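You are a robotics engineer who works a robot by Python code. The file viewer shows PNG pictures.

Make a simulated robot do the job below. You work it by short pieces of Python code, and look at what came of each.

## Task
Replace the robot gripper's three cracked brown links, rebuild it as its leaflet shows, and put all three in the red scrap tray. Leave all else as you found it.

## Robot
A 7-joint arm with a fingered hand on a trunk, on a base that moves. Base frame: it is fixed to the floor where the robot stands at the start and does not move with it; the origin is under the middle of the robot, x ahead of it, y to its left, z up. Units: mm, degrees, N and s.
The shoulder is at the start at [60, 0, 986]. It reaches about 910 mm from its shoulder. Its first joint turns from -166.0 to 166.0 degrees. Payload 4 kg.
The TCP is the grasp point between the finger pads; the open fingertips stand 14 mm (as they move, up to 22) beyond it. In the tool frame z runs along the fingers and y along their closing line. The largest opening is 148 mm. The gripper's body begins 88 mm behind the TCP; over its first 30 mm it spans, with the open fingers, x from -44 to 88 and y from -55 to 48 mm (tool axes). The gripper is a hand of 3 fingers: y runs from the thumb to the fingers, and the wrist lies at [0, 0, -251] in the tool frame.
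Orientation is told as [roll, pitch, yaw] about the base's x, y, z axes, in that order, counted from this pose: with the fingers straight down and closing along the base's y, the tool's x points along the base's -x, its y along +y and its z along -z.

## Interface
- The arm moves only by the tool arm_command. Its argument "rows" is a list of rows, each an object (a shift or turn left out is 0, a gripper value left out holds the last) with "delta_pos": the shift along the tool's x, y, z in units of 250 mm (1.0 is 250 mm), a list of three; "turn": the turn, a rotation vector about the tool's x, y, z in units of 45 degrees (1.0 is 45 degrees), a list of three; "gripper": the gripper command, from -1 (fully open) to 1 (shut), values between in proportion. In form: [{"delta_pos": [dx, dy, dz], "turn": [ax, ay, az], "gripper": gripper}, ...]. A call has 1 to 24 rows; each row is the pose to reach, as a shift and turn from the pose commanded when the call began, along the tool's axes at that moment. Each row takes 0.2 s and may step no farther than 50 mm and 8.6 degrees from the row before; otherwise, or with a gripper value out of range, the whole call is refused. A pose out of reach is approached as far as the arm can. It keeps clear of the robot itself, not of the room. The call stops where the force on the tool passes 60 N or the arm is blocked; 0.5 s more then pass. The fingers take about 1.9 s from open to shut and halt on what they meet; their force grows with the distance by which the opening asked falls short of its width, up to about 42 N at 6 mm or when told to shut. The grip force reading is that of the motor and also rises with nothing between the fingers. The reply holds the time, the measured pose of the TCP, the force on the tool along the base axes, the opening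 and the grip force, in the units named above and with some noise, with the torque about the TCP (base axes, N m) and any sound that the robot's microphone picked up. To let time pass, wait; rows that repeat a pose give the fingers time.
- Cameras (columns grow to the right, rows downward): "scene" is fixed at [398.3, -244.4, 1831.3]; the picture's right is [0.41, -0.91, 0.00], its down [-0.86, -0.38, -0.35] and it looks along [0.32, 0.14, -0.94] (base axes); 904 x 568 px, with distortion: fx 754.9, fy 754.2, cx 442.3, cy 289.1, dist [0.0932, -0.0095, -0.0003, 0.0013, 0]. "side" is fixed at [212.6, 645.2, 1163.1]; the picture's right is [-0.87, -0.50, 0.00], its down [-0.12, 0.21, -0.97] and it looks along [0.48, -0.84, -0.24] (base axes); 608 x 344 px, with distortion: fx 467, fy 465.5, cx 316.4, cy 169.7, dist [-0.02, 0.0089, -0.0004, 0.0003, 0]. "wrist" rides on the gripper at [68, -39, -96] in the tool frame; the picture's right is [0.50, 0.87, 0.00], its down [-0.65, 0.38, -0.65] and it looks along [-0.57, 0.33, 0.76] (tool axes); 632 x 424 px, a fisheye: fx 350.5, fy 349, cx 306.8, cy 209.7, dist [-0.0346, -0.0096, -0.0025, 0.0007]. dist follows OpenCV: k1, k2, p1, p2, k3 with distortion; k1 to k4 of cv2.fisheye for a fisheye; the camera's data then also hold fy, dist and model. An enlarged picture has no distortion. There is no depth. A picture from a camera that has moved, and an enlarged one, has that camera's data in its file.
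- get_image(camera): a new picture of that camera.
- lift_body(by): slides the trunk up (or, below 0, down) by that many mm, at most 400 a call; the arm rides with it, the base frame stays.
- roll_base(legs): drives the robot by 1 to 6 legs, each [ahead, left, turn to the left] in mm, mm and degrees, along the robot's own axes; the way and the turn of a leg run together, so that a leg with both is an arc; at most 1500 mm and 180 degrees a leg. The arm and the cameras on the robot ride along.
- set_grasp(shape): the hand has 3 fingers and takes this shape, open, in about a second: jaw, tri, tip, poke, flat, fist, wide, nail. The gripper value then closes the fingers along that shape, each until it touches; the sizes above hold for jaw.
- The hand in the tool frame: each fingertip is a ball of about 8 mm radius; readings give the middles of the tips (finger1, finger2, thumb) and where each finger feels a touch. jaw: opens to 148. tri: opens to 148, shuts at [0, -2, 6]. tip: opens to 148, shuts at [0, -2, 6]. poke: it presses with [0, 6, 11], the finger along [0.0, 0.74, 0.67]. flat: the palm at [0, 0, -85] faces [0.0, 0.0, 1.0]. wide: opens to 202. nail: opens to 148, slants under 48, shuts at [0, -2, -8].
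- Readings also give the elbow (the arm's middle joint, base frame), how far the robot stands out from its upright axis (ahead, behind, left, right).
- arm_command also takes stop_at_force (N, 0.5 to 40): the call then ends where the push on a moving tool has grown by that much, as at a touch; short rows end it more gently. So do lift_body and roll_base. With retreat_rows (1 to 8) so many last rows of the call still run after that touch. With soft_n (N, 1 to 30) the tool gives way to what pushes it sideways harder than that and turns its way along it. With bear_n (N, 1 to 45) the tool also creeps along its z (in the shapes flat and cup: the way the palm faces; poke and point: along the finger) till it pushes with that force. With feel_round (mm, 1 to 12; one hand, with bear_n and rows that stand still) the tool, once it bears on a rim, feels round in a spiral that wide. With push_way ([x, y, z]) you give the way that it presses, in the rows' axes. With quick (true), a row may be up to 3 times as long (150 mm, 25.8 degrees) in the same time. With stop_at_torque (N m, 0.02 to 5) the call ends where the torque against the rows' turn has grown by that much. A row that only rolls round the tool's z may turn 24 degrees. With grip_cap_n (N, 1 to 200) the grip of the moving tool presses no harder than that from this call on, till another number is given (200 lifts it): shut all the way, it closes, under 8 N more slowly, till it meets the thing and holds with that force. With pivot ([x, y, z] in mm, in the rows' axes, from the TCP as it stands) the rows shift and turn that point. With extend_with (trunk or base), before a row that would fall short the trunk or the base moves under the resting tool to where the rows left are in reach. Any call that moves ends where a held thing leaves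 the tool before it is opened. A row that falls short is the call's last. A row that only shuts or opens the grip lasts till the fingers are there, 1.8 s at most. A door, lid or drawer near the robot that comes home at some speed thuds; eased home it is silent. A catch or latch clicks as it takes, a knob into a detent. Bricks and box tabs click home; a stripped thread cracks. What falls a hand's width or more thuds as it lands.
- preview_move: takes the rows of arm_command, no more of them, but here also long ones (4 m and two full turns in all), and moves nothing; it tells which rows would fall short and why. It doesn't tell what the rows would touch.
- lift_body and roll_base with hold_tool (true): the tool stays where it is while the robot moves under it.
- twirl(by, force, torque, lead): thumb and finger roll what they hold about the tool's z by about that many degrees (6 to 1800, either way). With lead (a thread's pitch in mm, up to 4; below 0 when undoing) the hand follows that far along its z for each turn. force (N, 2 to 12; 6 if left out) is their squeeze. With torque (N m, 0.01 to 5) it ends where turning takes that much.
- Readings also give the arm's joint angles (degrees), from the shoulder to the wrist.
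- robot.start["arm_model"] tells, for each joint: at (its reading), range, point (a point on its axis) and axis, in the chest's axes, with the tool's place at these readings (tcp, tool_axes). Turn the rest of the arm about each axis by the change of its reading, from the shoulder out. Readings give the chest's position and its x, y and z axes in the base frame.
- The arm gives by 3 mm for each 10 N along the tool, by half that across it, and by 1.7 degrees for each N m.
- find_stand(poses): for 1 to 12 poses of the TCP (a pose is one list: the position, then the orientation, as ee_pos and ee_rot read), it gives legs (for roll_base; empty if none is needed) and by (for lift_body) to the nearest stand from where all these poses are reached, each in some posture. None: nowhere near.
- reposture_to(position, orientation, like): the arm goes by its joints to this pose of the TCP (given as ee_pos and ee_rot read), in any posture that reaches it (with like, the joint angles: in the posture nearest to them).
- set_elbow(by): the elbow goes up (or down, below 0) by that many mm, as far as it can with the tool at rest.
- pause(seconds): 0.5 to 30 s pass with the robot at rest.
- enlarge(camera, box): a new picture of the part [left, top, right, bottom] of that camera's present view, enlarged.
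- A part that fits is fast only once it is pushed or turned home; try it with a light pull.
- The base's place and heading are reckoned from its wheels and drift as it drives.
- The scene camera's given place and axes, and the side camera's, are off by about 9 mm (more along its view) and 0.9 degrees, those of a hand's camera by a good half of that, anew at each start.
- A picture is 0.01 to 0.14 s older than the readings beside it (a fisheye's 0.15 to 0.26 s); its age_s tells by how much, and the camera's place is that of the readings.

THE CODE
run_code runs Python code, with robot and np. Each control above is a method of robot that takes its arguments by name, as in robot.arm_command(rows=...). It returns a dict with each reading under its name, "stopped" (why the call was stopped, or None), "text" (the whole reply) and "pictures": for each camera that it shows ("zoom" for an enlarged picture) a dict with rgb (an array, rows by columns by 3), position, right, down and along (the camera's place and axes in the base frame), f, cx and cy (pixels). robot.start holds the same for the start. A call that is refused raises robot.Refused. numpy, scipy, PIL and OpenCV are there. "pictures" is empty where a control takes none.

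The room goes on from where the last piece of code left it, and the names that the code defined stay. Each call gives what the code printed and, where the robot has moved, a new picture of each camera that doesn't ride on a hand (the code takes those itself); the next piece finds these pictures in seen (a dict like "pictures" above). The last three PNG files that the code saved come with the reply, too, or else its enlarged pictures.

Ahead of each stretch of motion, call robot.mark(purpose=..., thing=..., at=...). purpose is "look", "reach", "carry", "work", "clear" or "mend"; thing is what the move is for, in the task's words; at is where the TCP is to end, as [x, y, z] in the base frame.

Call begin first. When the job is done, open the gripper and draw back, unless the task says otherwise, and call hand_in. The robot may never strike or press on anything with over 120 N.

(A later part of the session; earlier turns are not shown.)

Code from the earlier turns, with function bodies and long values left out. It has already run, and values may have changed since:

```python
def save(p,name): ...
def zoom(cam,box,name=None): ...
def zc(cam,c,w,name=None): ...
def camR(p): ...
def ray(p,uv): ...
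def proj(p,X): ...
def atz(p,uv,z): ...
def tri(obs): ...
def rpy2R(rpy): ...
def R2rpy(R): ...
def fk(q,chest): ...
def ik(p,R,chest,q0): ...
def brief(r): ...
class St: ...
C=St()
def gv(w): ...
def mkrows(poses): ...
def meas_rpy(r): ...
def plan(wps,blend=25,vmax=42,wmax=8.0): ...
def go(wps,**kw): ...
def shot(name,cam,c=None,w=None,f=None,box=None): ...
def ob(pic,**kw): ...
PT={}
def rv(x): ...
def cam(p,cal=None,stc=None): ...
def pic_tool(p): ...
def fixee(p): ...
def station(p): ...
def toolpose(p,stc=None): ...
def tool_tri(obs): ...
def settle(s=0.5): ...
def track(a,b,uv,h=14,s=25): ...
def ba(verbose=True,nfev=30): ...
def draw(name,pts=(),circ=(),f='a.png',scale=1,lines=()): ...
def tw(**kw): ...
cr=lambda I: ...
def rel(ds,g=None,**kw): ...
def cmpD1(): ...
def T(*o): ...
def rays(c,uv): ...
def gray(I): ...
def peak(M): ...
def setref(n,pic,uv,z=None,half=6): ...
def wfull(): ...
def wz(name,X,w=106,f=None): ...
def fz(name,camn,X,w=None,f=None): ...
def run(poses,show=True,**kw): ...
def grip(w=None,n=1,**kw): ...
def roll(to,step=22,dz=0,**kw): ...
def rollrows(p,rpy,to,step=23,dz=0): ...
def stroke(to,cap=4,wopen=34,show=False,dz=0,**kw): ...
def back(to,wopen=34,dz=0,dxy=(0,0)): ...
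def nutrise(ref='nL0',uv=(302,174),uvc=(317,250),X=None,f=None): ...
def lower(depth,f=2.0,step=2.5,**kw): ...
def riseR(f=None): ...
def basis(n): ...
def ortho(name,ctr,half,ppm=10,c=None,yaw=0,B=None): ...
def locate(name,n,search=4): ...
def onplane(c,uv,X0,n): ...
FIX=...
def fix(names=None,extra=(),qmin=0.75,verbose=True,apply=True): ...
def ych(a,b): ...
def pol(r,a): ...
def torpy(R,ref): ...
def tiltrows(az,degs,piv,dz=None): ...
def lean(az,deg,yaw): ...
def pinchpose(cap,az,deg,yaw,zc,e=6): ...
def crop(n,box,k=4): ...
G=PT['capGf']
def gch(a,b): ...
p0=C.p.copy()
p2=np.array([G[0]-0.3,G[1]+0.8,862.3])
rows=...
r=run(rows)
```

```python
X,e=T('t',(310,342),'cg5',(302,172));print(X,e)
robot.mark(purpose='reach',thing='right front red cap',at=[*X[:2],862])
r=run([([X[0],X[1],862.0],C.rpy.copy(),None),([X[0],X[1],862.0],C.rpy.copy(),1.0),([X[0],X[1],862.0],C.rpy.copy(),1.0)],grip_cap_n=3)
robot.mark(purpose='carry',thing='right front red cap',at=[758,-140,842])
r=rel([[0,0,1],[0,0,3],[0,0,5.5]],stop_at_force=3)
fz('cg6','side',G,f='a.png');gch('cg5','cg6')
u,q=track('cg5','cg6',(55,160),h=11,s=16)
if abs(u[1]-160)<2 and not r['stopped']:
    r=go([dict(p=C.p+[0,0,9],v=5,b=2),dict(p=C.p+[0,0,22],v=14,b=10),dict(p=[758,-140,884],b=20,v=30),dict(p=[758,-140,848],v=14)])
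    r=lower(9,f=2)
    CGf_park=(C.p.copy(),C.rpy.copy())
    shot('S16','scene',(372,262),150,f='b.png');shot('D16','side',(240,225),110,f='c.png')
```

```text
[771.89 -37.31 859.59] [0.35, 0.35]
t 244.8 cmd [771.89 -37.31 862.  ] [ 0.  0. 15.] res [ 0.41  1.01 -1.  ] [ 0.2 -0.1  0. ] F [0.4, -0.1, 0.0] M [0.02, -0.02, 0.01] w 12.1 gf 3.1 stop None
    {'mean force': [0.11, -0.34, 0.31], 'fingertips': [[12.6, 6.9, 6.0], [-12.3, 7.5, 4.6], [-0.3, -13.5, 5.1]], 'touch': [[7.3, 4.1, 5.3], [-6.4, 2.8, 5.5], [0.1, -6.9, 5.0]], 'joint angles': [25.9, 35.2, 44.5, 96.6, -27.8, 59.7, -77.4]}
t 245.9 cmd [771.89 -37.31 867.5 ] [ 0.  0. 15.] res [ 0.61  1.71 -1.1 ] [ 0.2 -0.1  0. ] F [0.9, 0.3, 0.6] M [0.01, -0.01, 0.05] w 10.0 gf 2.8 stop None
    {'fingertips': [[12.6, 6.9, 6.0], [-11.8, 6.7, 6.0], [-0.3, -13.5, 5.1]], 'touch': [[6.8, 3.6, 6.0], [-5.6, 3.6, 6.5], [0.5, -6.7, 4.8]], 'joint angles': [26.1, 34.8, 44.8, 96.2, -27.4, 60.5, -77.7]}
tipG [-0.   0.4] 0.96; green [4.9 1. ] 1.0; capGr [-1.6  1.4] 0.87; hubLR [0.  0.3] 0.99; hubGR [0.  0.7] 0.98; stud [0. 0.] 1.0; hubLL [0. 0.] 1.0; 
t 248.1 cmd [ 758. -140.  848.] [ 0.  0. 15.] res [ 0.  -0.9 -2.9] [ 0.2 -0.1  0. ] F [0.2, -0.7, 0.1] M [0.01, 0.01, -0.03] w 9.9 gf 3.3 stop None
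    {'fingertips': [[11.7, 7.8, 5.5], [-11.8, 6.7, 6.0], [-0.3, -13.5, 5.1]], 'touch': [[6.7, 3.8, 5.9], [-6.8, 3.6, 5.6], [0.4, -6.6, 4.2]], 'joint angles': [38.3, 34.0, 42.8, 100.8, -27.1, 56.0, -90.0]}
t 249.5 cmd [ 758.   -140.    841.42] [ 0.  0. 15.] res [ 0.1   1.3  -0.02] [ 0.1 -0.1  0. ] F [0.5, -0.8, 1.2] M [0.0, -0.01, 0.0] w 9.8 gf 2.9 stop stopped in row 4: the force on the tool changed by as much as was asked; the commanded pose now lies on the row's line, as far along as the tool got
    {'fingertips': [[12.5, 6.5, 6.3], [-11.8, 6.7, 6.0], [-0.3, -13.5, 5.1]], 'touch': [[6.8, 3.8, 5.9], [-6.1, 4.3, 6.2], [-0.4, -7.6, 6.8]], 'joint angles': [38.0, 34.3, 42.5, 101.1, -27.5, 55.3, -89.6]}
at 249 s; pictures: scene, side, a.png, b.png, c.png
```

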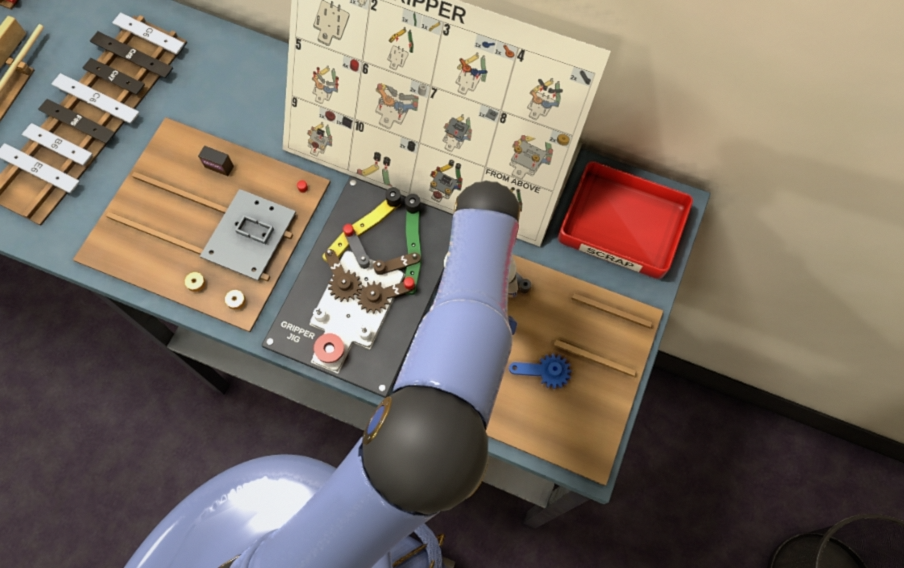

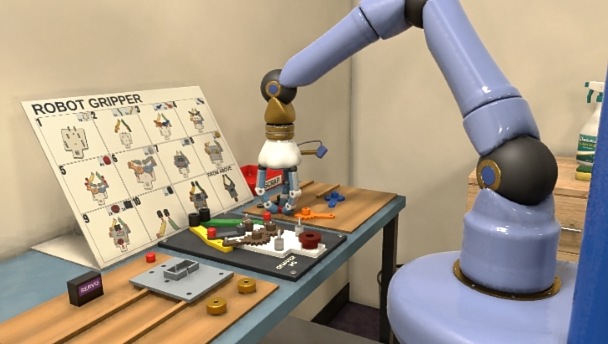

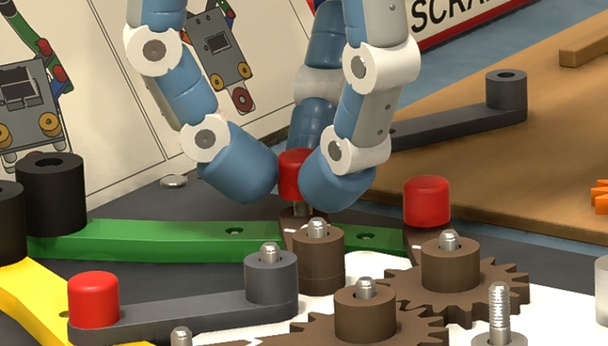

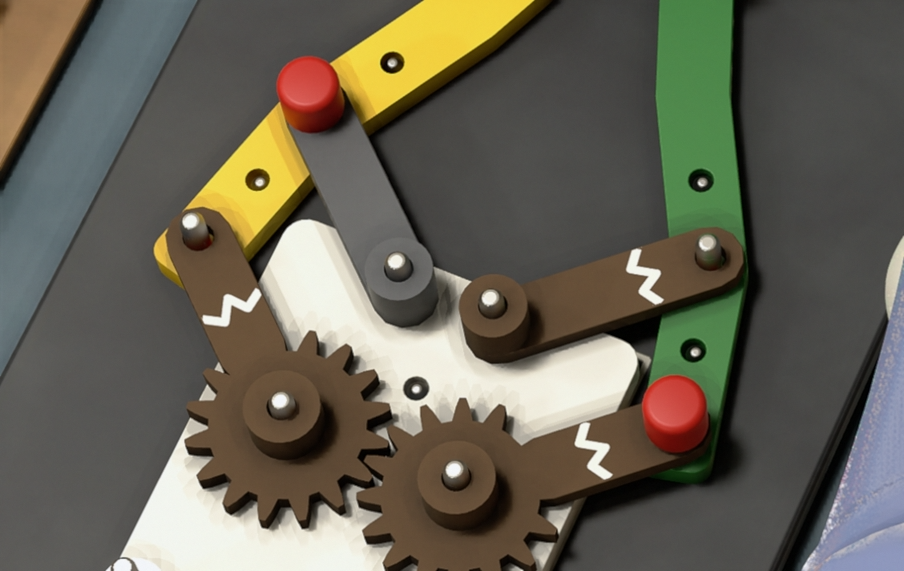

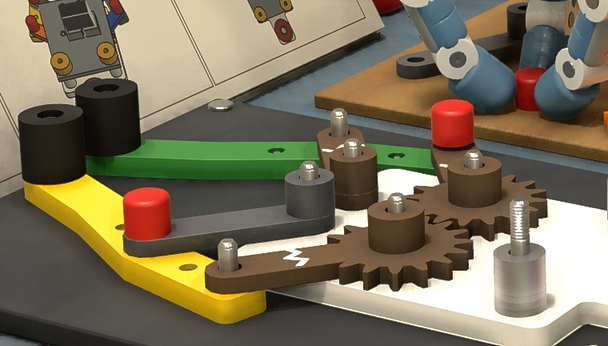

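```python
G,e=T('S16',(674,403),'D16',(452,107));print(G,e)
for n,o in [('pinYr',('S16',(191,221),'D16',(227,242))),('pinGf',('S16',(707,242),'D16',(338,113))),('pinGL',('S16',(280,402),'D16',(396,196))),('pinGR',('S16',(454,470),'D16',(474,154))),('pinLR',('S16',(490,298),'D16',(352,142)))]:
    X,e=T(*o);print(n,X,e);PT[n]=X
robot.mark(purpose='clear',thing='right front red cap',at=[758,-140,870])
grip(24,show=False)
robot.mark(purpose='reach',thing='right rear red cap',at=[*G[:2],862])
r=go([dict(p=C.p+[0,0,20],v=14,b=4),dict(p=[753,-122,892],b=18),dict(p=[*G[:2],894],b=10),dict(p=[*G[:2],880],v=7)])
settle();a,R=fix(FIX);wz('t',G,w=200,f='b.png');fz('cr0','side',G,f='c.png')
```

```text
[729.9  -48.37 859.54] [0.06, 0.06]
pinYr [725.81  75.73 854.28] [0.08, 0.08]
pinGf [771.71 -36.78 853.58] [0.12, 0.12]
pinGL [691.81  33.71 861.68] [0.3, 0.3]
pinGR [693.32 -10.19 861.34] [0.05, 0.05]
pinLR [735.04   1.28 861.54] [0.07, 0.07]
t 252.6 cmd [729.9  -48.37 880.  ] [ 0.  0. 15.] res [-0.9   1.67 -1.1 ] [ 0.1 -0.1  0. ] F [-0.2, 0.0, 0.5] M [-0.01, -0.04, -0.01] w 23.5 gf 0.1 stop None
    {'fingertips': [[16.2, 11.2, 5.8], [-16.7, 10.2, 6.2], [-0.2, -20.2, 6.3]], 'joint angles': [31.3, 26.6, 46.4, 105.8, -22.6, 57.2, -80.5]}
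pause: pos [729.0, -46.8, 879.1] [0.2, -0.1, 15.0] res [-0.9   1.57 -0.9 ] F [-0.8, -0.3, 0.8] M [0.0, -0.05, 0.02] w 23.5 0.0 [[16.2, 11.2, 5.8], [-16.7, 10.2, 6.2], [-0.2, -20.2, 6.3]]
fix [728.61 -47.82 879.59] [ 0.1  -0.11 15.17] sd [0.28 0.21 0.16] cmd [729.9  -48.37 880.  ] [ 0.  0. 15.] corr [-0.04 -0.86  0.01 -0.01 -0.05  0.11]
    [('txtG', 0.99, 0.1), ('txtR', 0.99, 0.1), ('txtJ', 0.99, 0.1), ('grHole', 0.82, 0.1), ('lf1', 0.99, 0.1), ('lf2', 1.0, 0.1), ('lf5', 0.99, 0.1), ('lf6', 1.0, 0.1)]
at 253 s; pictures: scene, side, b.png, c.png
```

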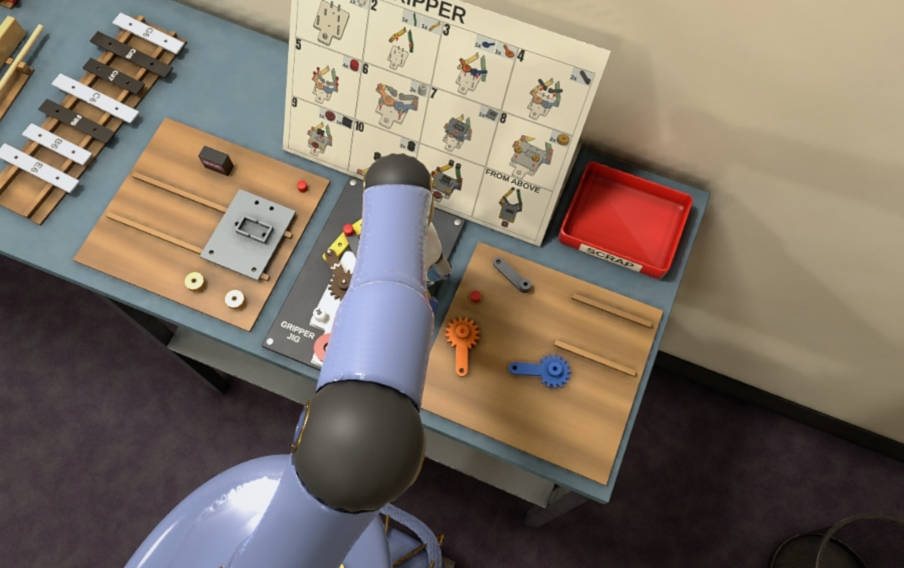

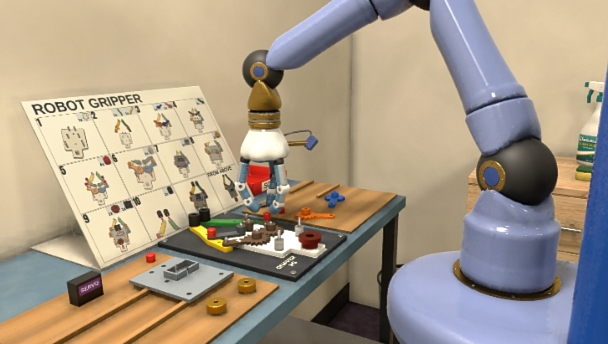

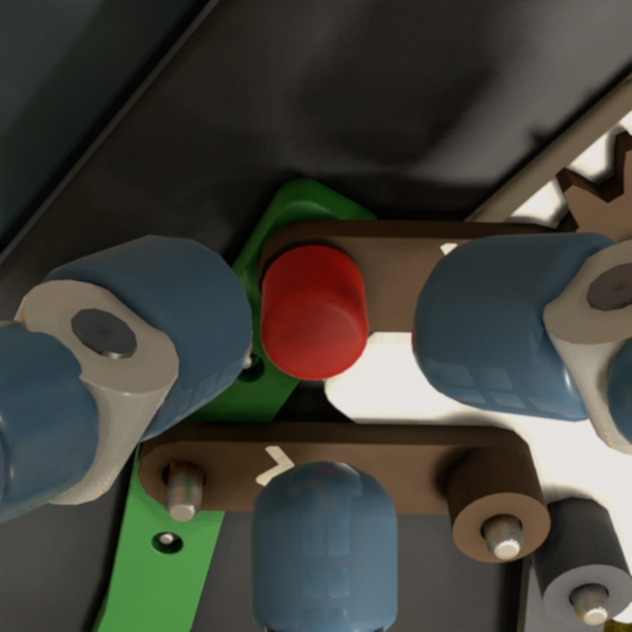

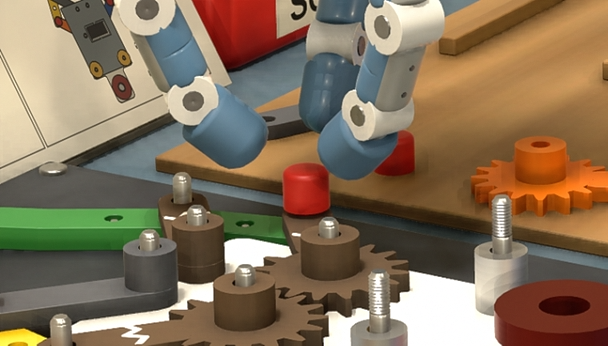

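```python
X=atz(cam('t'),(315,337),859.6);print(X);X=(X+G)/2
r=go([dict(p=[*X[:2],873],v=7),dict(p=[*X[:2],862],w=22,v=6)],blend=4,stop_at_force=3,show=False)
r=grip(n=2,grip_cap_n=3)
fz('cr1','side',G)
robot.mark(purpose='carry',thing='right rear red cap',at=[745,-208,842])
r=rel([[0,0,1],[0,0,3],[0,0,5.5]],stop_at_force=3)
fz('cr2','side',G,f='a.png')
u,q=track('cr1','cr2',(113,218),h=11,s=16);print(u,q)
if abs(u[1]-218)<2.5 and not r['stopped']:
    r=go([dict(p=C.p+[0,0,9],v=5,b=2),dict(p=C.p+[0,0,22],v=14,b=10),dict(p=[745,-208,884],b=20,v=34),dict(p=[745,-208,848],v=14)])
    r=lower(9,f=2)
    CGr_park=(C.p.copy(),C.rpy.copy())
    shot('S17','scene',(372,262),150);shot('D17','side',(240,225),110)
    shot('Str','scene',(626,217),190,f='b.png');shot('Dtr','side',(262,182),101,f='c.png')
```

```text
[729.8  -48.34 859.6 ]
t 255.6 cmd [729.85 -48.36 862.  ] [ 0.  0. 15.] res [ 1.85  0.26 -0.5 ] [ 0.2 -0.1  0. ] F [-0.5, -0.6, 0.2] M [0.0, -0.02, 0.02] w 10.2 gf 3.5 stop None
    {'mean force': [0.11, -0.02, 0.37], 'fingertips': [[12.5, 6.9, 5.9], [-12.1, 6.3, 6.2], [-0.4, -13.3, 5.6]], 'touch': [[6.3, 4.2, 5.7], [-5.7, 4.1, 6.4], [0.2, -6.3, 5.7]], 'joint angles': [30.3, 28.3, 45.2, 106.5, -24.1, 55.1, -79.6]}
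t 256.8 cmd [729.85 -48.36 867.5 ] [ 0.  0. 15.] res [ 0.55 -0.74  0.8 ] [ 0.2 -0.1  0. ] F [-1.3, 0.1, -0.6] M [0.0, 0.0, 0.01] w 10.5 gf 3.1 stop None
    {'fingertips': [[12.5, 6.9, 5.9], [-12.1, 6.1, 5.2], [-0.4, -13.3, 5.6]], 'touch': [[6.4, 4.5, 5.8], [-5.8, 3.8, 6.7], [-0.1, -6.9, 6.5]], 'joint angles': [30.6, 27.9, 45.5, 106.1, -23.7, 55.9, -80.1]}
[112.51 217.69] 0.95029455
t 259.4 cmd [ 745. -208.  848.] [ 0.  0. 15.] res [1.4 2.1 0. ] [ 0.2 -0.1  0. ] F [-0.3, 0.2, 0.2] M [0.01, 0.0, 0.0] w 10.6 gf 3.0 stop None
    {'fingertips': [[12.5, 6.9, 5.9], [-11.8, 6.8, 5.9], [-0.4, -13.3, 5.6]], 'touch': [[6.3, 4.1, 6.7], [-6.2, 3.8, 7.8], [0.0, -6.3, 6.6]], 'joint angles': [46.2, 33.5, 41.9, 100.5, -26.2, 56.2, -99.2]}
t 261.0 cmd [ 745.   -208.    841.19] [ 0.  0. 15.] res [ 0.8  -0.1   0.01] [ 0.2 -0.1  0. ] F [0.5, -0.2, 0.5] M [0.0, -0.01, 0.01] w 11.0 gf 2.8 stop stopped in row 4: the force on the tool changed by as much as was asked; the commanded pose now lies on the row's line, as far along as the tool got
    {'fingertips': [[11.7, 7.1, 5.2], [-11.8, 6.8, 5.9], [-0.4, -13.3, 5.6]], 'touch': [[7.2, 4.4, 5.8], [-5.8, 4.5, 6.2], [-0.2, -5.6, 6.0]], 'joint angles': [45.9, 34.1, 41.4, 100.8, -26.7, 55.2, -99.0]}
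at 261 s; pictures: scene, side, a.png, b.png, c.png
```

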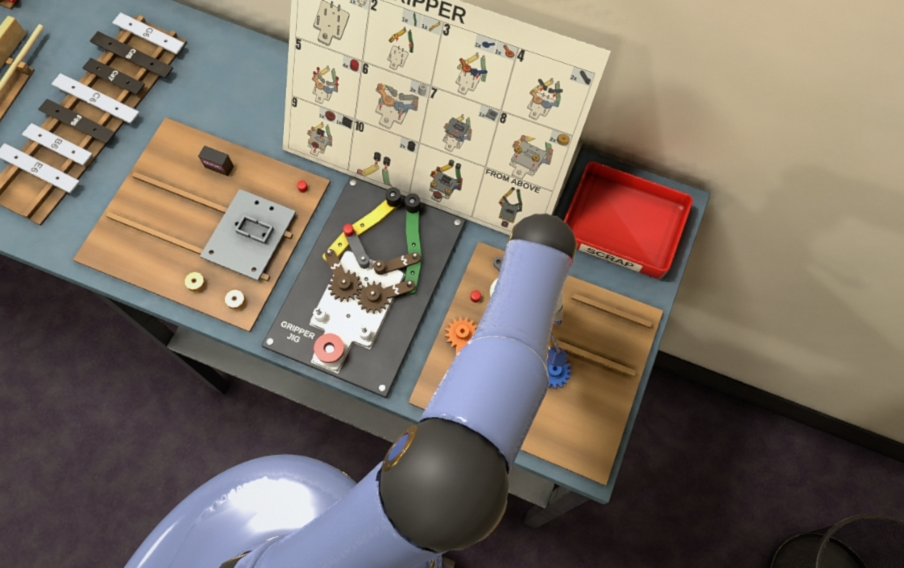

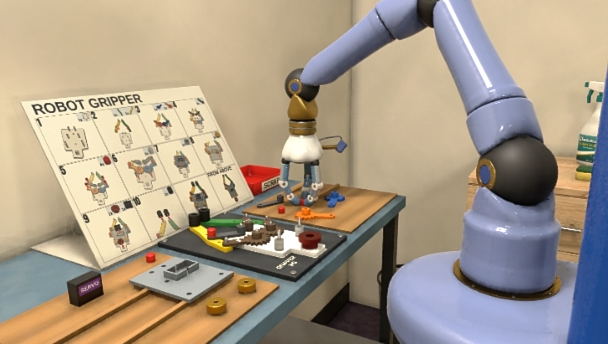

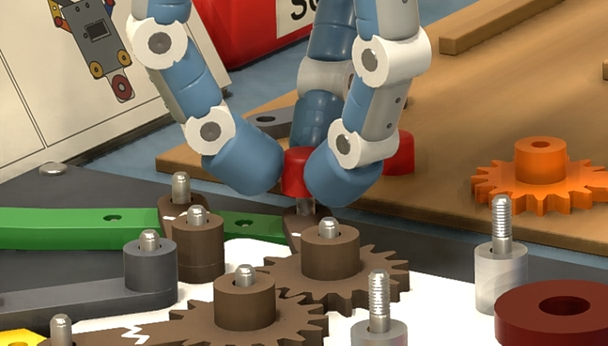

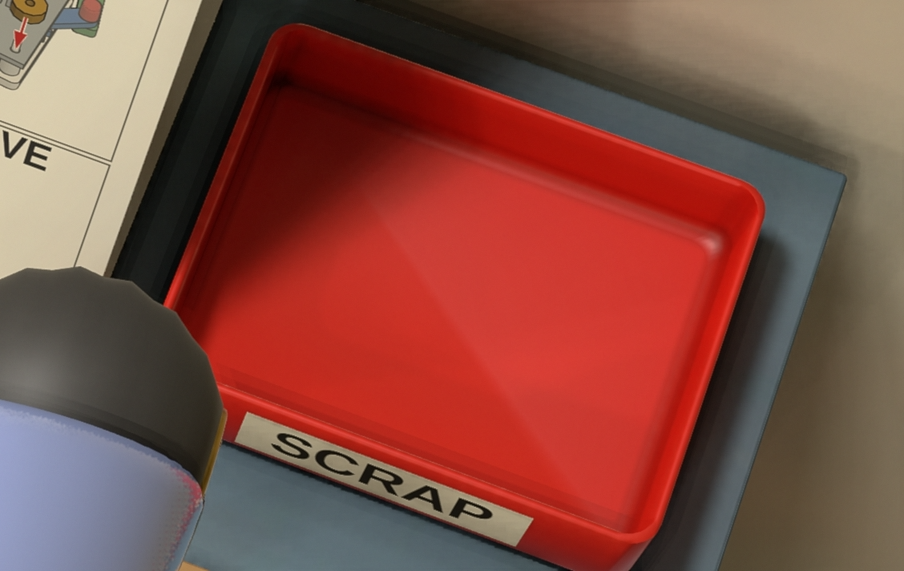

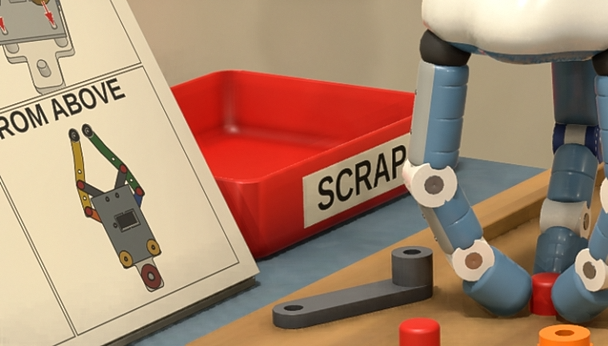

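```python
print(T('Str',(248,412),'Dtr',(303,177)),T('Str',(235,440),'Dtr',(305,227)),T('Str',(757,190),'Dtr',(232,71)),T('Str',(711,243),'Dtr',(232,128)))
zr=T('Str',(757,190),'Dtr',(232,71))[0][2]
print([atz(cam('Str'),uv,zr) for uv in [(285,28),(757,190),(652,538),(230,388),(170,305)]])
chest=np.array([238.5,-86.7,986.]);q0=np.array(C.last['joint angles'])
def tilt_out(p,deg,yaw):
    az=np.degrees(np.arctan2(p[1]+87,p[0]-298))+180
    return lean(az,deg,yaw)
for p,d,y in [([955,-300,856],16,-10),([925,-318,856],12,22),([930,-272,856],12,30),([935,-300,900],12,0)]:
    E=tilt_out(p,d,y);print(p,E,*ik(np.array(p,float),rpy2R(E),chest,q0))
H=atz(cam('S17'),(493,307),857.3);print(H,PT['pinLR'])
robot.mark(purpose='clear',thing='right rear red cap',at=[745,-208,870])
grip(24,show=False)
H=PT['pinLR'].copy()
robot.mark(purpose='reach',thing='plain brown link',at=[*H[:2],860])
r=go([dict(p=C.p+[0,0,20],v=14,b=4),dict(p=[743,-185,895],b=20),dict(p=[*H[:2],898],yaw=3,b=10),dict(p=[*H[:2],883],yaw=2,v=7)])
settle();a,R=fix(FIX+['gh1','gh2']);wz('t',H,w=200,f='b.png');fz('l0','side',H,f='c.png')
```

```text
(array([ 888.41, -245.83,  850.2 ]), [0.04, 0.04]) (array([ 888.35, -245.63,  828.75]), [0.3, 0.3]) (array([1018.12, -362.  ,  856.34]), [2.23, 2.23]) (array([1013.26, -356.97,  829.51]), [0.33, 0.33])
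[array([1013.17, -209.5 ,  856.34]), array([1020.44, -361.05,  856.34]), array([ 897.07, -368.69,  856.34]), array([ 890.52, -238.11,  856.34]), array([ 908.74, -211.73,  856.34])]
[955, -300, 856] [ -2.27 -15.84  -9.68] [ 30.53  58.94  31.73  48.92 -30.95  62.21 -85.4 ] 0.004900764576011351
[925, -318, 856] [-8.13 -8.86 22.63] [  35.24   58.4    36.67   51.4   -34.35   66.41 -117.83] 0.005106017191803314
[930, -272, 856] [-8.74 -8.26 30.63] [  33.22   56.55   38.16   56.09  -35.45   64.73 -120.23] 0.004285961930025037
[935, -300, 900] [ -3.86 -11.37   0.38] [ 30.93  57.23  34.48  44.01 -30.89  72.93 -97.22] 0.006808623825761713
[734.7    0.68 857.3 ] [735.04   1.28 861.54]
t 264.9 cmd [735.04   1.28 883.  ] [0. 0. 2.] res [2.36 2.12 0.1 ] [ 0.1 -0.2  0.1] F [0.9, -0.7, -0.4] M [-0.01, -0.02, 0.01] w 23.1 gf 0.0 stop None
    {'fingertips': [[16.5, 10.1, 6.3], [-16.7, 10.2, 5.6], [-0.2, -20.1, 6.0]], 'joint angles': [21.4, 27.5, 42.7, 102.1, -21.5, 58.6, -62.7]}
pause: pos [737.4, 3.5, 882.8] [0.1, -0.2, 2.1] res [ 2.36  2.22 -0.2 ] F [-0.5, -1.0, -0.2] M [-0.01, -0.02, 0.01] w 23.1 0.0 [[16.5, 10.1, 6.3], [-16.7, 10.2, 5.6], [-0.2, -20.1, 6.0]]
fix [736.53   2.18 883.88] [ 0.1  -0.22  2.14] sd [0.2  0.19 0.19] cmd [735.04   1.28 883.  ] [0. 0. 2.] corr [-0.17 -0.79  1.13  0.03 -0.    0.05]
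    [('txtG', 0.98, 0.0), ('rFL', 0.85, 0.2), ('grHole', 0.79, 0.2), ('lf2', 0.99, 0.2), ('lf5', 1.0, 0.1), ('lf6', 1.0, 0.1), ('gh2', 0.8, 0.4)]
at 265 s; pictures: scene, side, b.png, c.png
```

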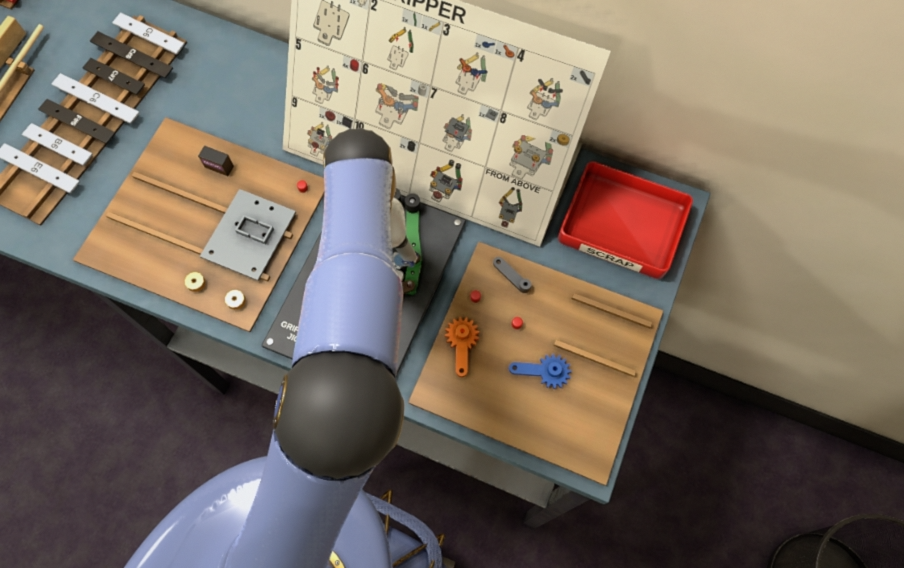

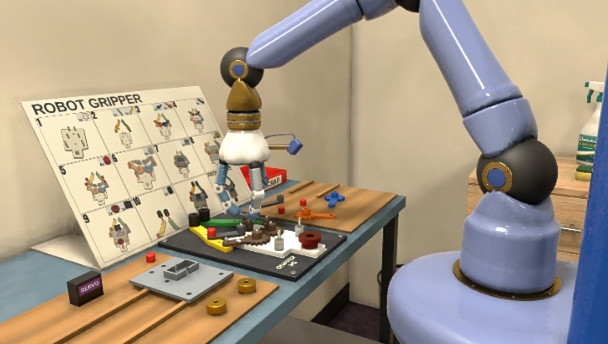

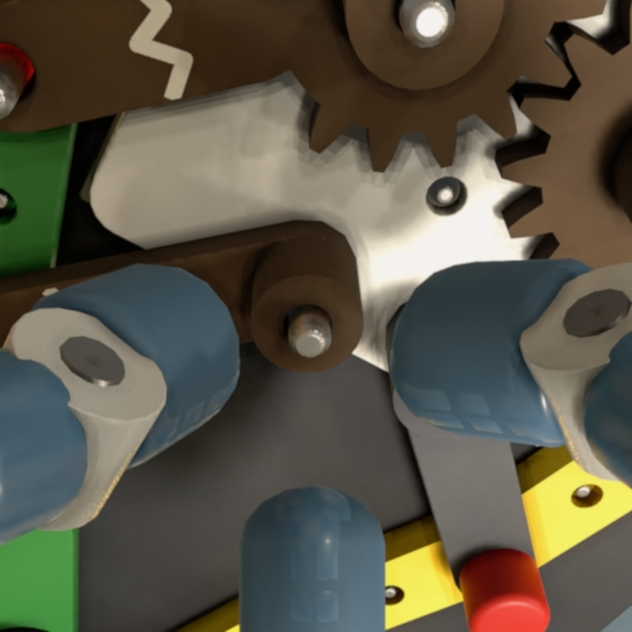

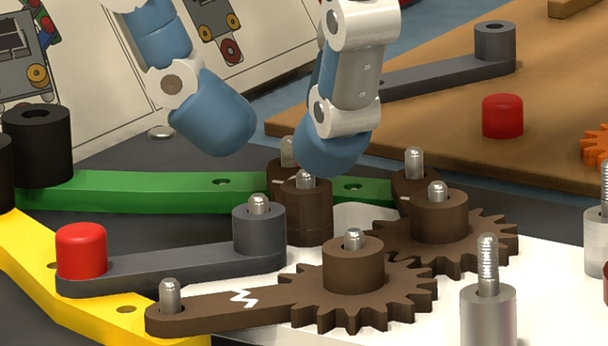

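```python
X=atz(cam('t'),(306,325),857.3);print(X)
r=go([dict(p=[*X[:2],873],v=7),dict(p=[*X[:2],860],w=22,v=6)],blend=4,stop_at_force=3,show=False)
r=grip(n=2,grip_cap_n=3)
wfull();wz('l1w',X,w=260,f='a.png')
robot.mark(purpose='carry',thing='plain brown link',at=[962,-300,853])
r=rel([[0,0,d] for d in (1,3,5.5,8,11,14)],stop_at_force=2.5)
fz('l1','side',H,f='c.png');wfull();wz('l2w',X+[0,0,14],w=260,f='b.png')
```

```text
[735.32   0.88 857.3 ]
t 268.2 cmd [735.32   0.88 860.  ] [0. 0. 2.] res [-2.22  0.42 -0.4 ] [ 0.1 -0.2  0.1] F [0.1, 0.1, 1.3] M [-0.04, -0.01, -0.01] w 11.1 gf 3.2 stop None
    {'mean force': [0.12, -0.31, 0.68], 'fingertips': [[11.8, 7.5, 6.2], [-12.1, 7.0, 6.7], [0.5, -14.1, 6.1]], 'touch': [[5.8, 3.9, 6.0], [-6.8, 5.3, 6.2], [-2.4, -12.8, 11.5]], 'joint angles': [20.8, 29.1, 41.4, 104.4, -23.1, 55.0, -61.6]}
t 269.9 cmd [735.32   0.88 874.  ] [0. 0. 2.] res [-1.02 -0.38 -1.  ] [ 0.1 -0.2  0.1] F [0.1, -0.1, -0.1] M [-0.02, 0.06, 0.01] w 10.8 gf 3.5 stop None
    {'fingertips': [[11.8, 7.5, 6.2], [-11.9, 7.2, 5.8], [0.5, -14.1, 6.1]], 'touch': [[8.0, 4.6, 6.1], [-6.7, 4.6, 5.8], [0.1, -6.7, 6.1]], 'joint angles': [21.4, 27.9, 42.1, 103.4, -22.0, 56.9, -62.6]}
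at 270 s; pictures: scene, side, a.png, c.png, b.png
```

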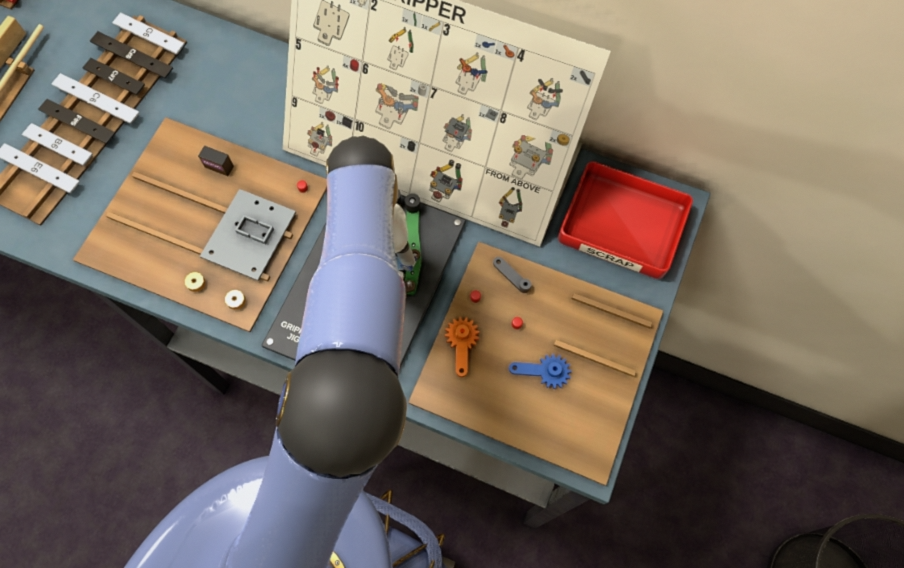

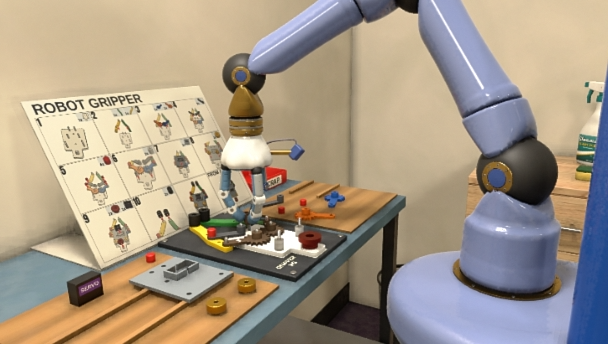

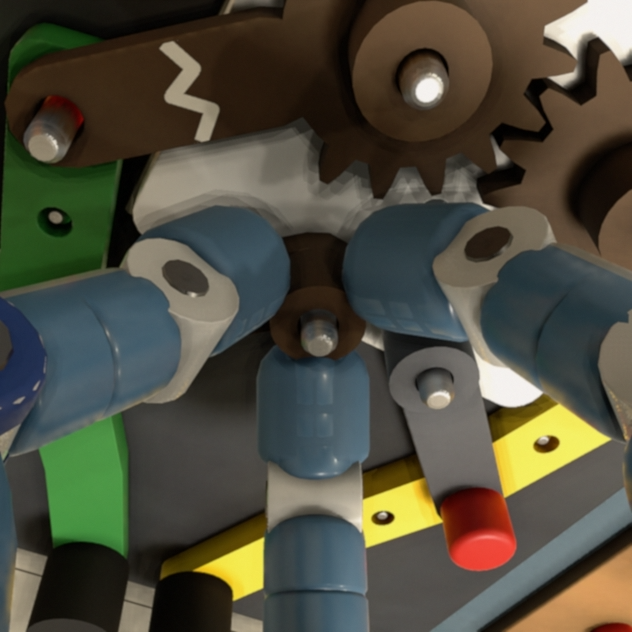

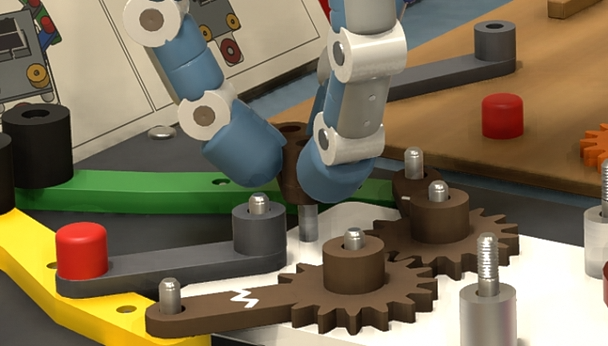

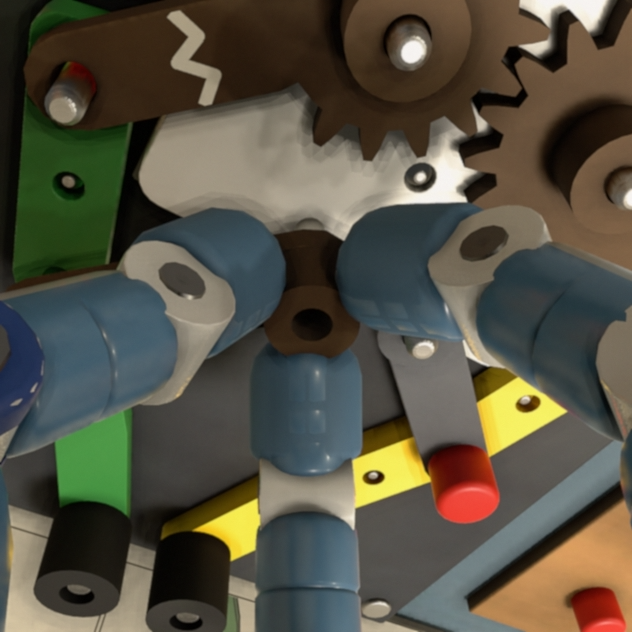

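```python
def totray(p,deg,yaw,zc=912):
    E=tilt_out(p,deg,yaw);e0=C.rpy.copy()
    mid=np.array([815,-235,zc+4]);Em=e0+(E-e0)*0.45
    wps=[dict(p=C.p+[0,0,886.5-C.p[2]],v=5,b=2),dict(p=[C.p[0],C.p[1],zc],v=16,b=14),dict(p=mid,rpy=Em,b=60),dict(p=[p[0]-4,p[1]+1,zc-6],rpy=E,b=25),dict(p=[p[0],p[1],p[2]+8],rpy=E,v=14)]
    ps=plan(wps);print(len(ps),robot.preview_move(rows=mkrows(ps[:24]))['text'][:200])
    return go(wps)
r=totray([960,-300,846],16,-10)
shot('t','scene',(626,217),190,f='a.png');shot('tt','side',(262,182),101,f='b.png');shot('t3','wrist',f='c.png')
```

```text
18 every row is in reach
fingertips at the last pose, as now bent (base frame): [[951.0, -292.0, 844.0], [974.0, -295.0, 851.0], [959.0, -314.0, 848.0]]
t 273.9 cmd [ 960. -300.  854.] [ -2.24 -15.85  -9.69] res [ 0.2 -1.9 -1.2] [-0.16  0.05 -0.01] F [-0.7, -1.0, -0.8] M [-0.03, 0.0, 0.02] w 9.7 gf 3.3 stop None
    {'fingertips': [[12.0, 5.0, 5.5], [-11.0, 6.8, 6.6], [-0.4, -12.3, 5.7]], 'touch': [[7.0, 4.8, 5.6], [-6.1, 4.1, 6.7], [-0.6, -6.5, 5.8]], 'joint angles': [28.9, 60.2, 29.7, 46.1, -29.3, 62.8, -86.4]}
at 274 s; pictures: scene, side, a.png, b.png, c.png
```

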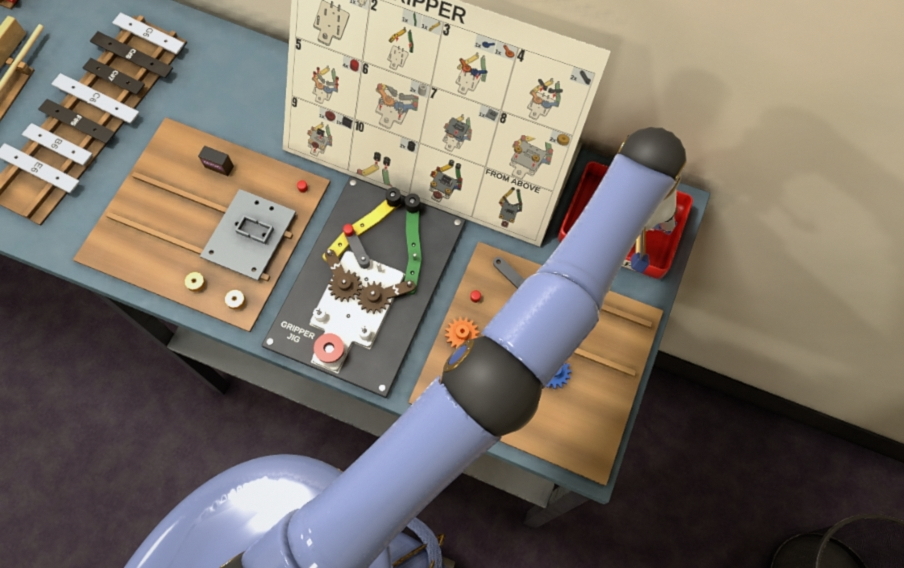

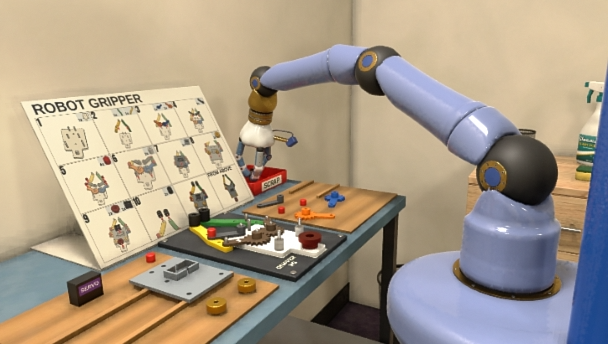

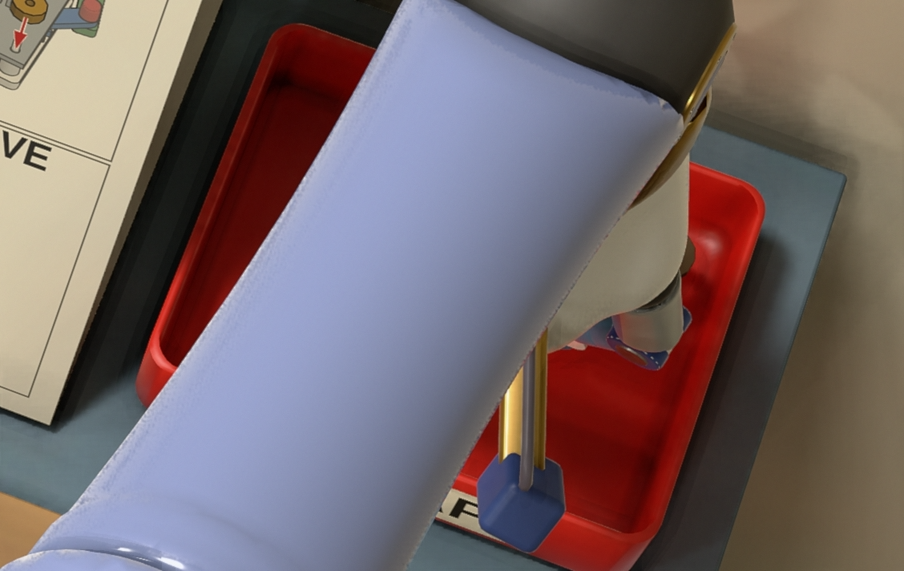

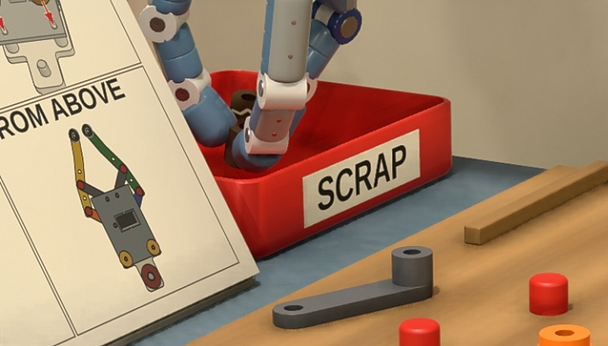

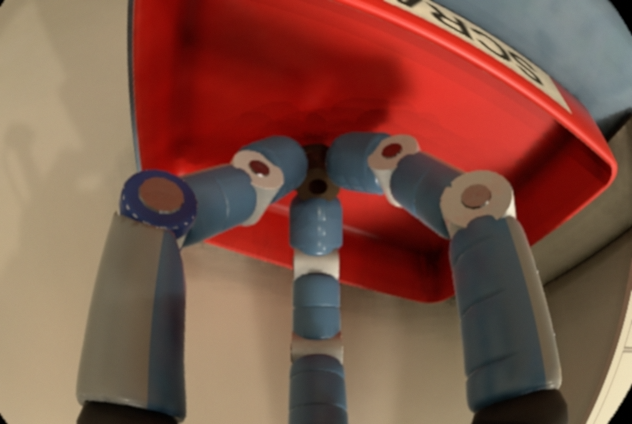

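```python
r=lower(9,f=1.6)
shot('S18','scene',(372,268),150,f='a.png');shot('D18','side',(250,228),110)
robot.mark(purpose='clear',thing='plain brown link',at=[955,-298,890])
grip(26,show=False)
H=PT['pinGR'].copy()
robot.mark(purpose='reach',thing='right brown gear link',at=[*H[:2],860])
def fromtray(H,yaw,z=883,w=26,zc=910):
    e0=C.rpy.copy();E=np.array([0,0,yaw])
    return go([dict(p=[C.p[0]-4,C.p[1]+1,zc-8],v=18,b=22),dict(p=[815,-235,zc],rpy=e0+(E-e0)*0.55,b=60),dict(p=[H[0],H[1],zc-8],rpy=E,w=w,b=12),dict(p=[H[0],H[1],z],v=8)])
r=fromtray(H,22)
settle();a,R=fix(FIX+['gh1','gh2']);wz('t',H,w=200,f='b.png');fz('l0','side',H);shot('tt','scene',(626,217),190,f='c.png')
```

```text
t 275.5 cmd [ 960.   -300.    845.28] [ -2.24 -15.85  -9.69] res [-1.   -0.5   0.02] [-0.16  0.05 -0.01] F [0.2, -0.7, 0.5] M [-0.02, 0.02, -0.02] w 9.3 gf 3.0 stop stopped in row 4: the force on the tool changed by as much as was asked; the commanded pose now lies on the row's line, as far along as the tool got
    {'fingertips': [[11.3, 6.5, 4.9], [-10.8, 6.1, 6.8], [-0.4, -12.3, 5.7]], 'touch': [[5.6, 4.4, 5.6], [-6.1, 4.2, 6.8], [0.2, -7.5, 6.3]], 'joint angles': [28.9, 60.5, 29.5, 46.8, -29.4, 61.9, -86.2]}
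t 280.3 cmd [693.32 -10.19 883.  ] [ 0.  0. 22.] res [-0.62  1.19  0.9 ] [-0.1  0.2  0. ] F [-0.5, 0.0, -0.1] M [0.03, -0.04, 0.0] w 26.5 gf 0.1 stop None
    {'fingertips': [[18.2, 11.2, 5.3], [-17.4, 10.5, 5.6], [0.6, -20.5, 6.4]], 'joint angles': [29.4, 21.4, 48.7, 112.1, -19.5, 55.2, -83.4]}
pause: pos [692.7, -9.0, 883.9] [-0.1, 0.2, 22.0] res [-0.62  1.19  0.9 ] F [0.4, 0.1, -0.2] M [-0.02, -0.03, -0.03] w 26.5 0.1 [[18.2, 11.2, 5.3], [-17.4, 10.5, 5.6], [0.6, -20.5, 6.4]]
fix [691.77 -10.43 884.26] [-0.14  0.15 22.16] sd [0.29 0.25 0.25] cmd [693.32 -10.19 883.  ] [ 0.  0. 22.] corr [-0.63 -1.12  0.21 -0.02 -0.06  0.07]
    [('txtG', 0.76, 0.1), ('txtR', 0.99, 0.2), ('txtJ', 0.99, 0.2), ('rFL', 0.91, 0.2), ('rFR', 0.91, 0.2), ('rRL', 0.93, 0.4), ('lf7', 1.0, 0.1), ('lf8', 0.91, 0.2)]
at 281 s; pictures: scene, side, a.png, b.png, c.png
```

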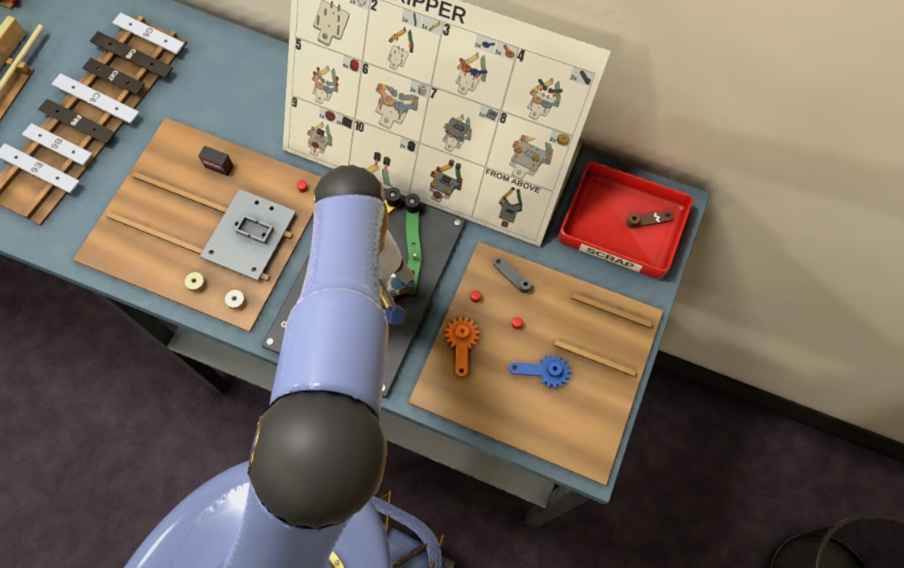

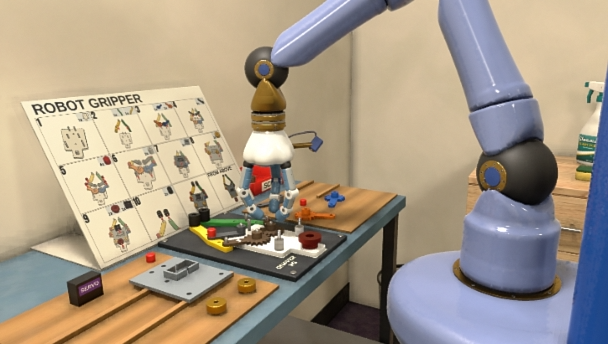

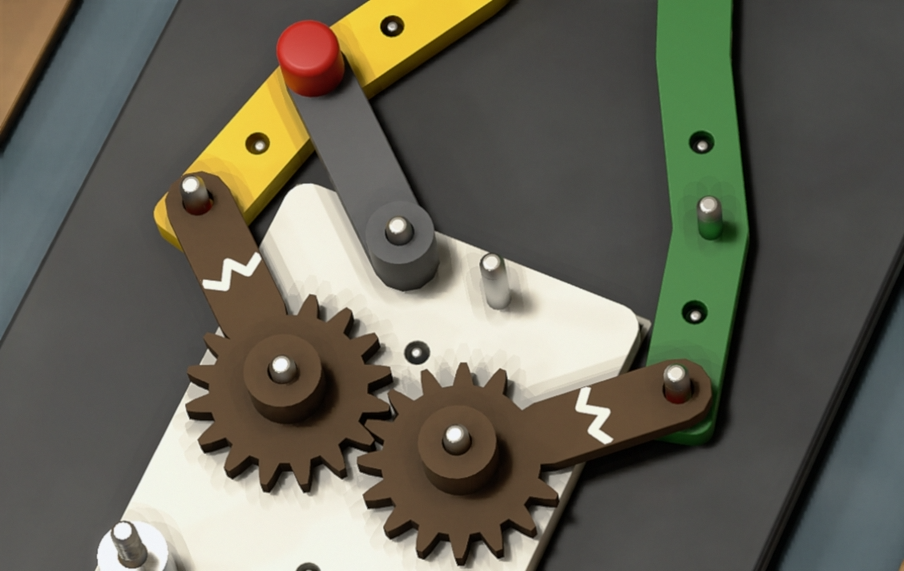

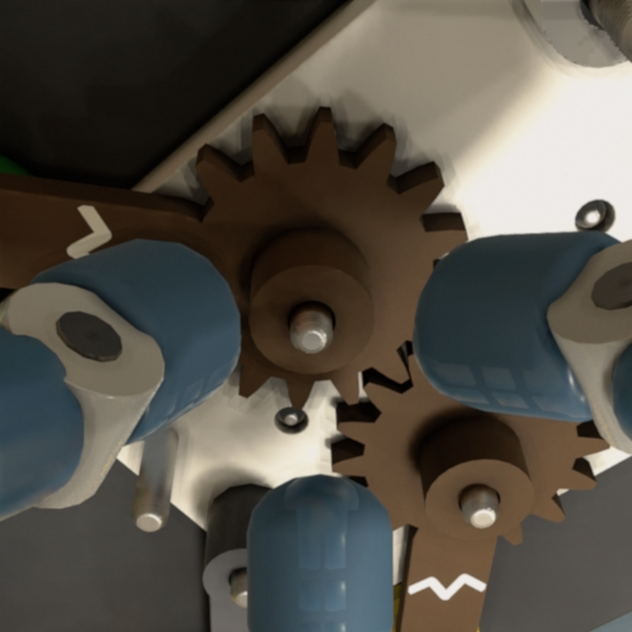

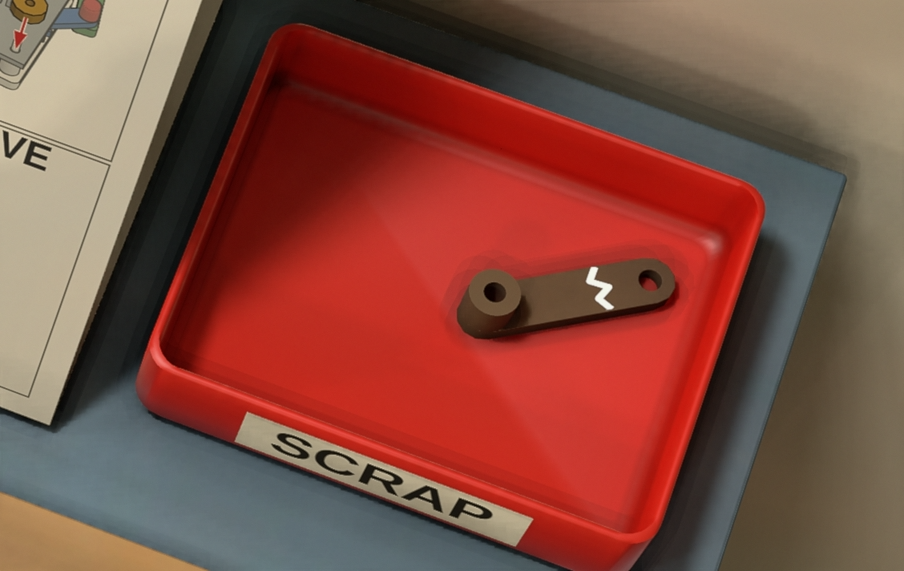

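```python
X=atz(cam('t'),(311,319),857.3);print(X)
r=go([dict(p=[*X[:2],873],v=7),dict(p=[*X[:2],860],w=25,v=6)],blend=4,stop_at_force=3,show=False)
r=grip(n=2,grip_cap_n=3)
wfull();wz('l1w',X,w=260,f='a.png')
robot.mark(purpose='carry',thing='right brown gear link',at=[928,-298,853])
r=rel([[0,0,d] for d in (1,3,5.5,8,11,14)],stop_at_force=2.5)
fz('l1','side',H,f='c.png');wfull();wz('l2w',X+[0,0,14],w=260,f='b.png')
```

```text
[693.11 -10.61 857.3 ]
t 283.3 cmd [693.11 -10.61 860.  ] [ 0.  0. 22.] res [ 1.79 -0.19  0.1 ] [-0.1  0.1  0. ] F [0.3, 0.0, 2.3] M [0.02, -0.03, -0.02] w 12.3 gf 3.1 stop None
    {'mean force': [-0.11, 0.02, 1.93], 'fingertips': [[15.6, 8.6, 6.3], [-13.0, 7.7, 6.0], [0.2, -14.6, 5.2]], 'touch': [[9.9, 3.9, 6.1], [-8.6, 5.3, 10.4], [-0.7, -9.3, 9.1]], 'joint angles': [27.6, 24.2, 46.7, 113.1, -22.3, 52.1, -81.4]}
t 284.8 cmd [693.11 -10.61 874.  ] [ 0.  0. 22.] res [ 0.59  0.11 -1.8 ] [-0.1  0.1  0. ] F [0.5, -0.3, -0.5] M [0.0, 0.03, -0.02] w 15.7 gf 2.9 stop None
    {'fingertips': [[13.3, 7.6, 5.7], [-13.3, 7.3, 5.1], [-0.3, -14.4, 5.5]], 'touch': [[8.7, 4.2, 6.4], [-8.0, 3.8, 6.0], [-0.8, -7.8, 5.7]], 'joint angles': [28.5, 22.6, 47.7, 112.5, -20.7, 53.8, -82.6]}
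at 285 s; pictures: scene, side, a.png, c.png, b.png
```

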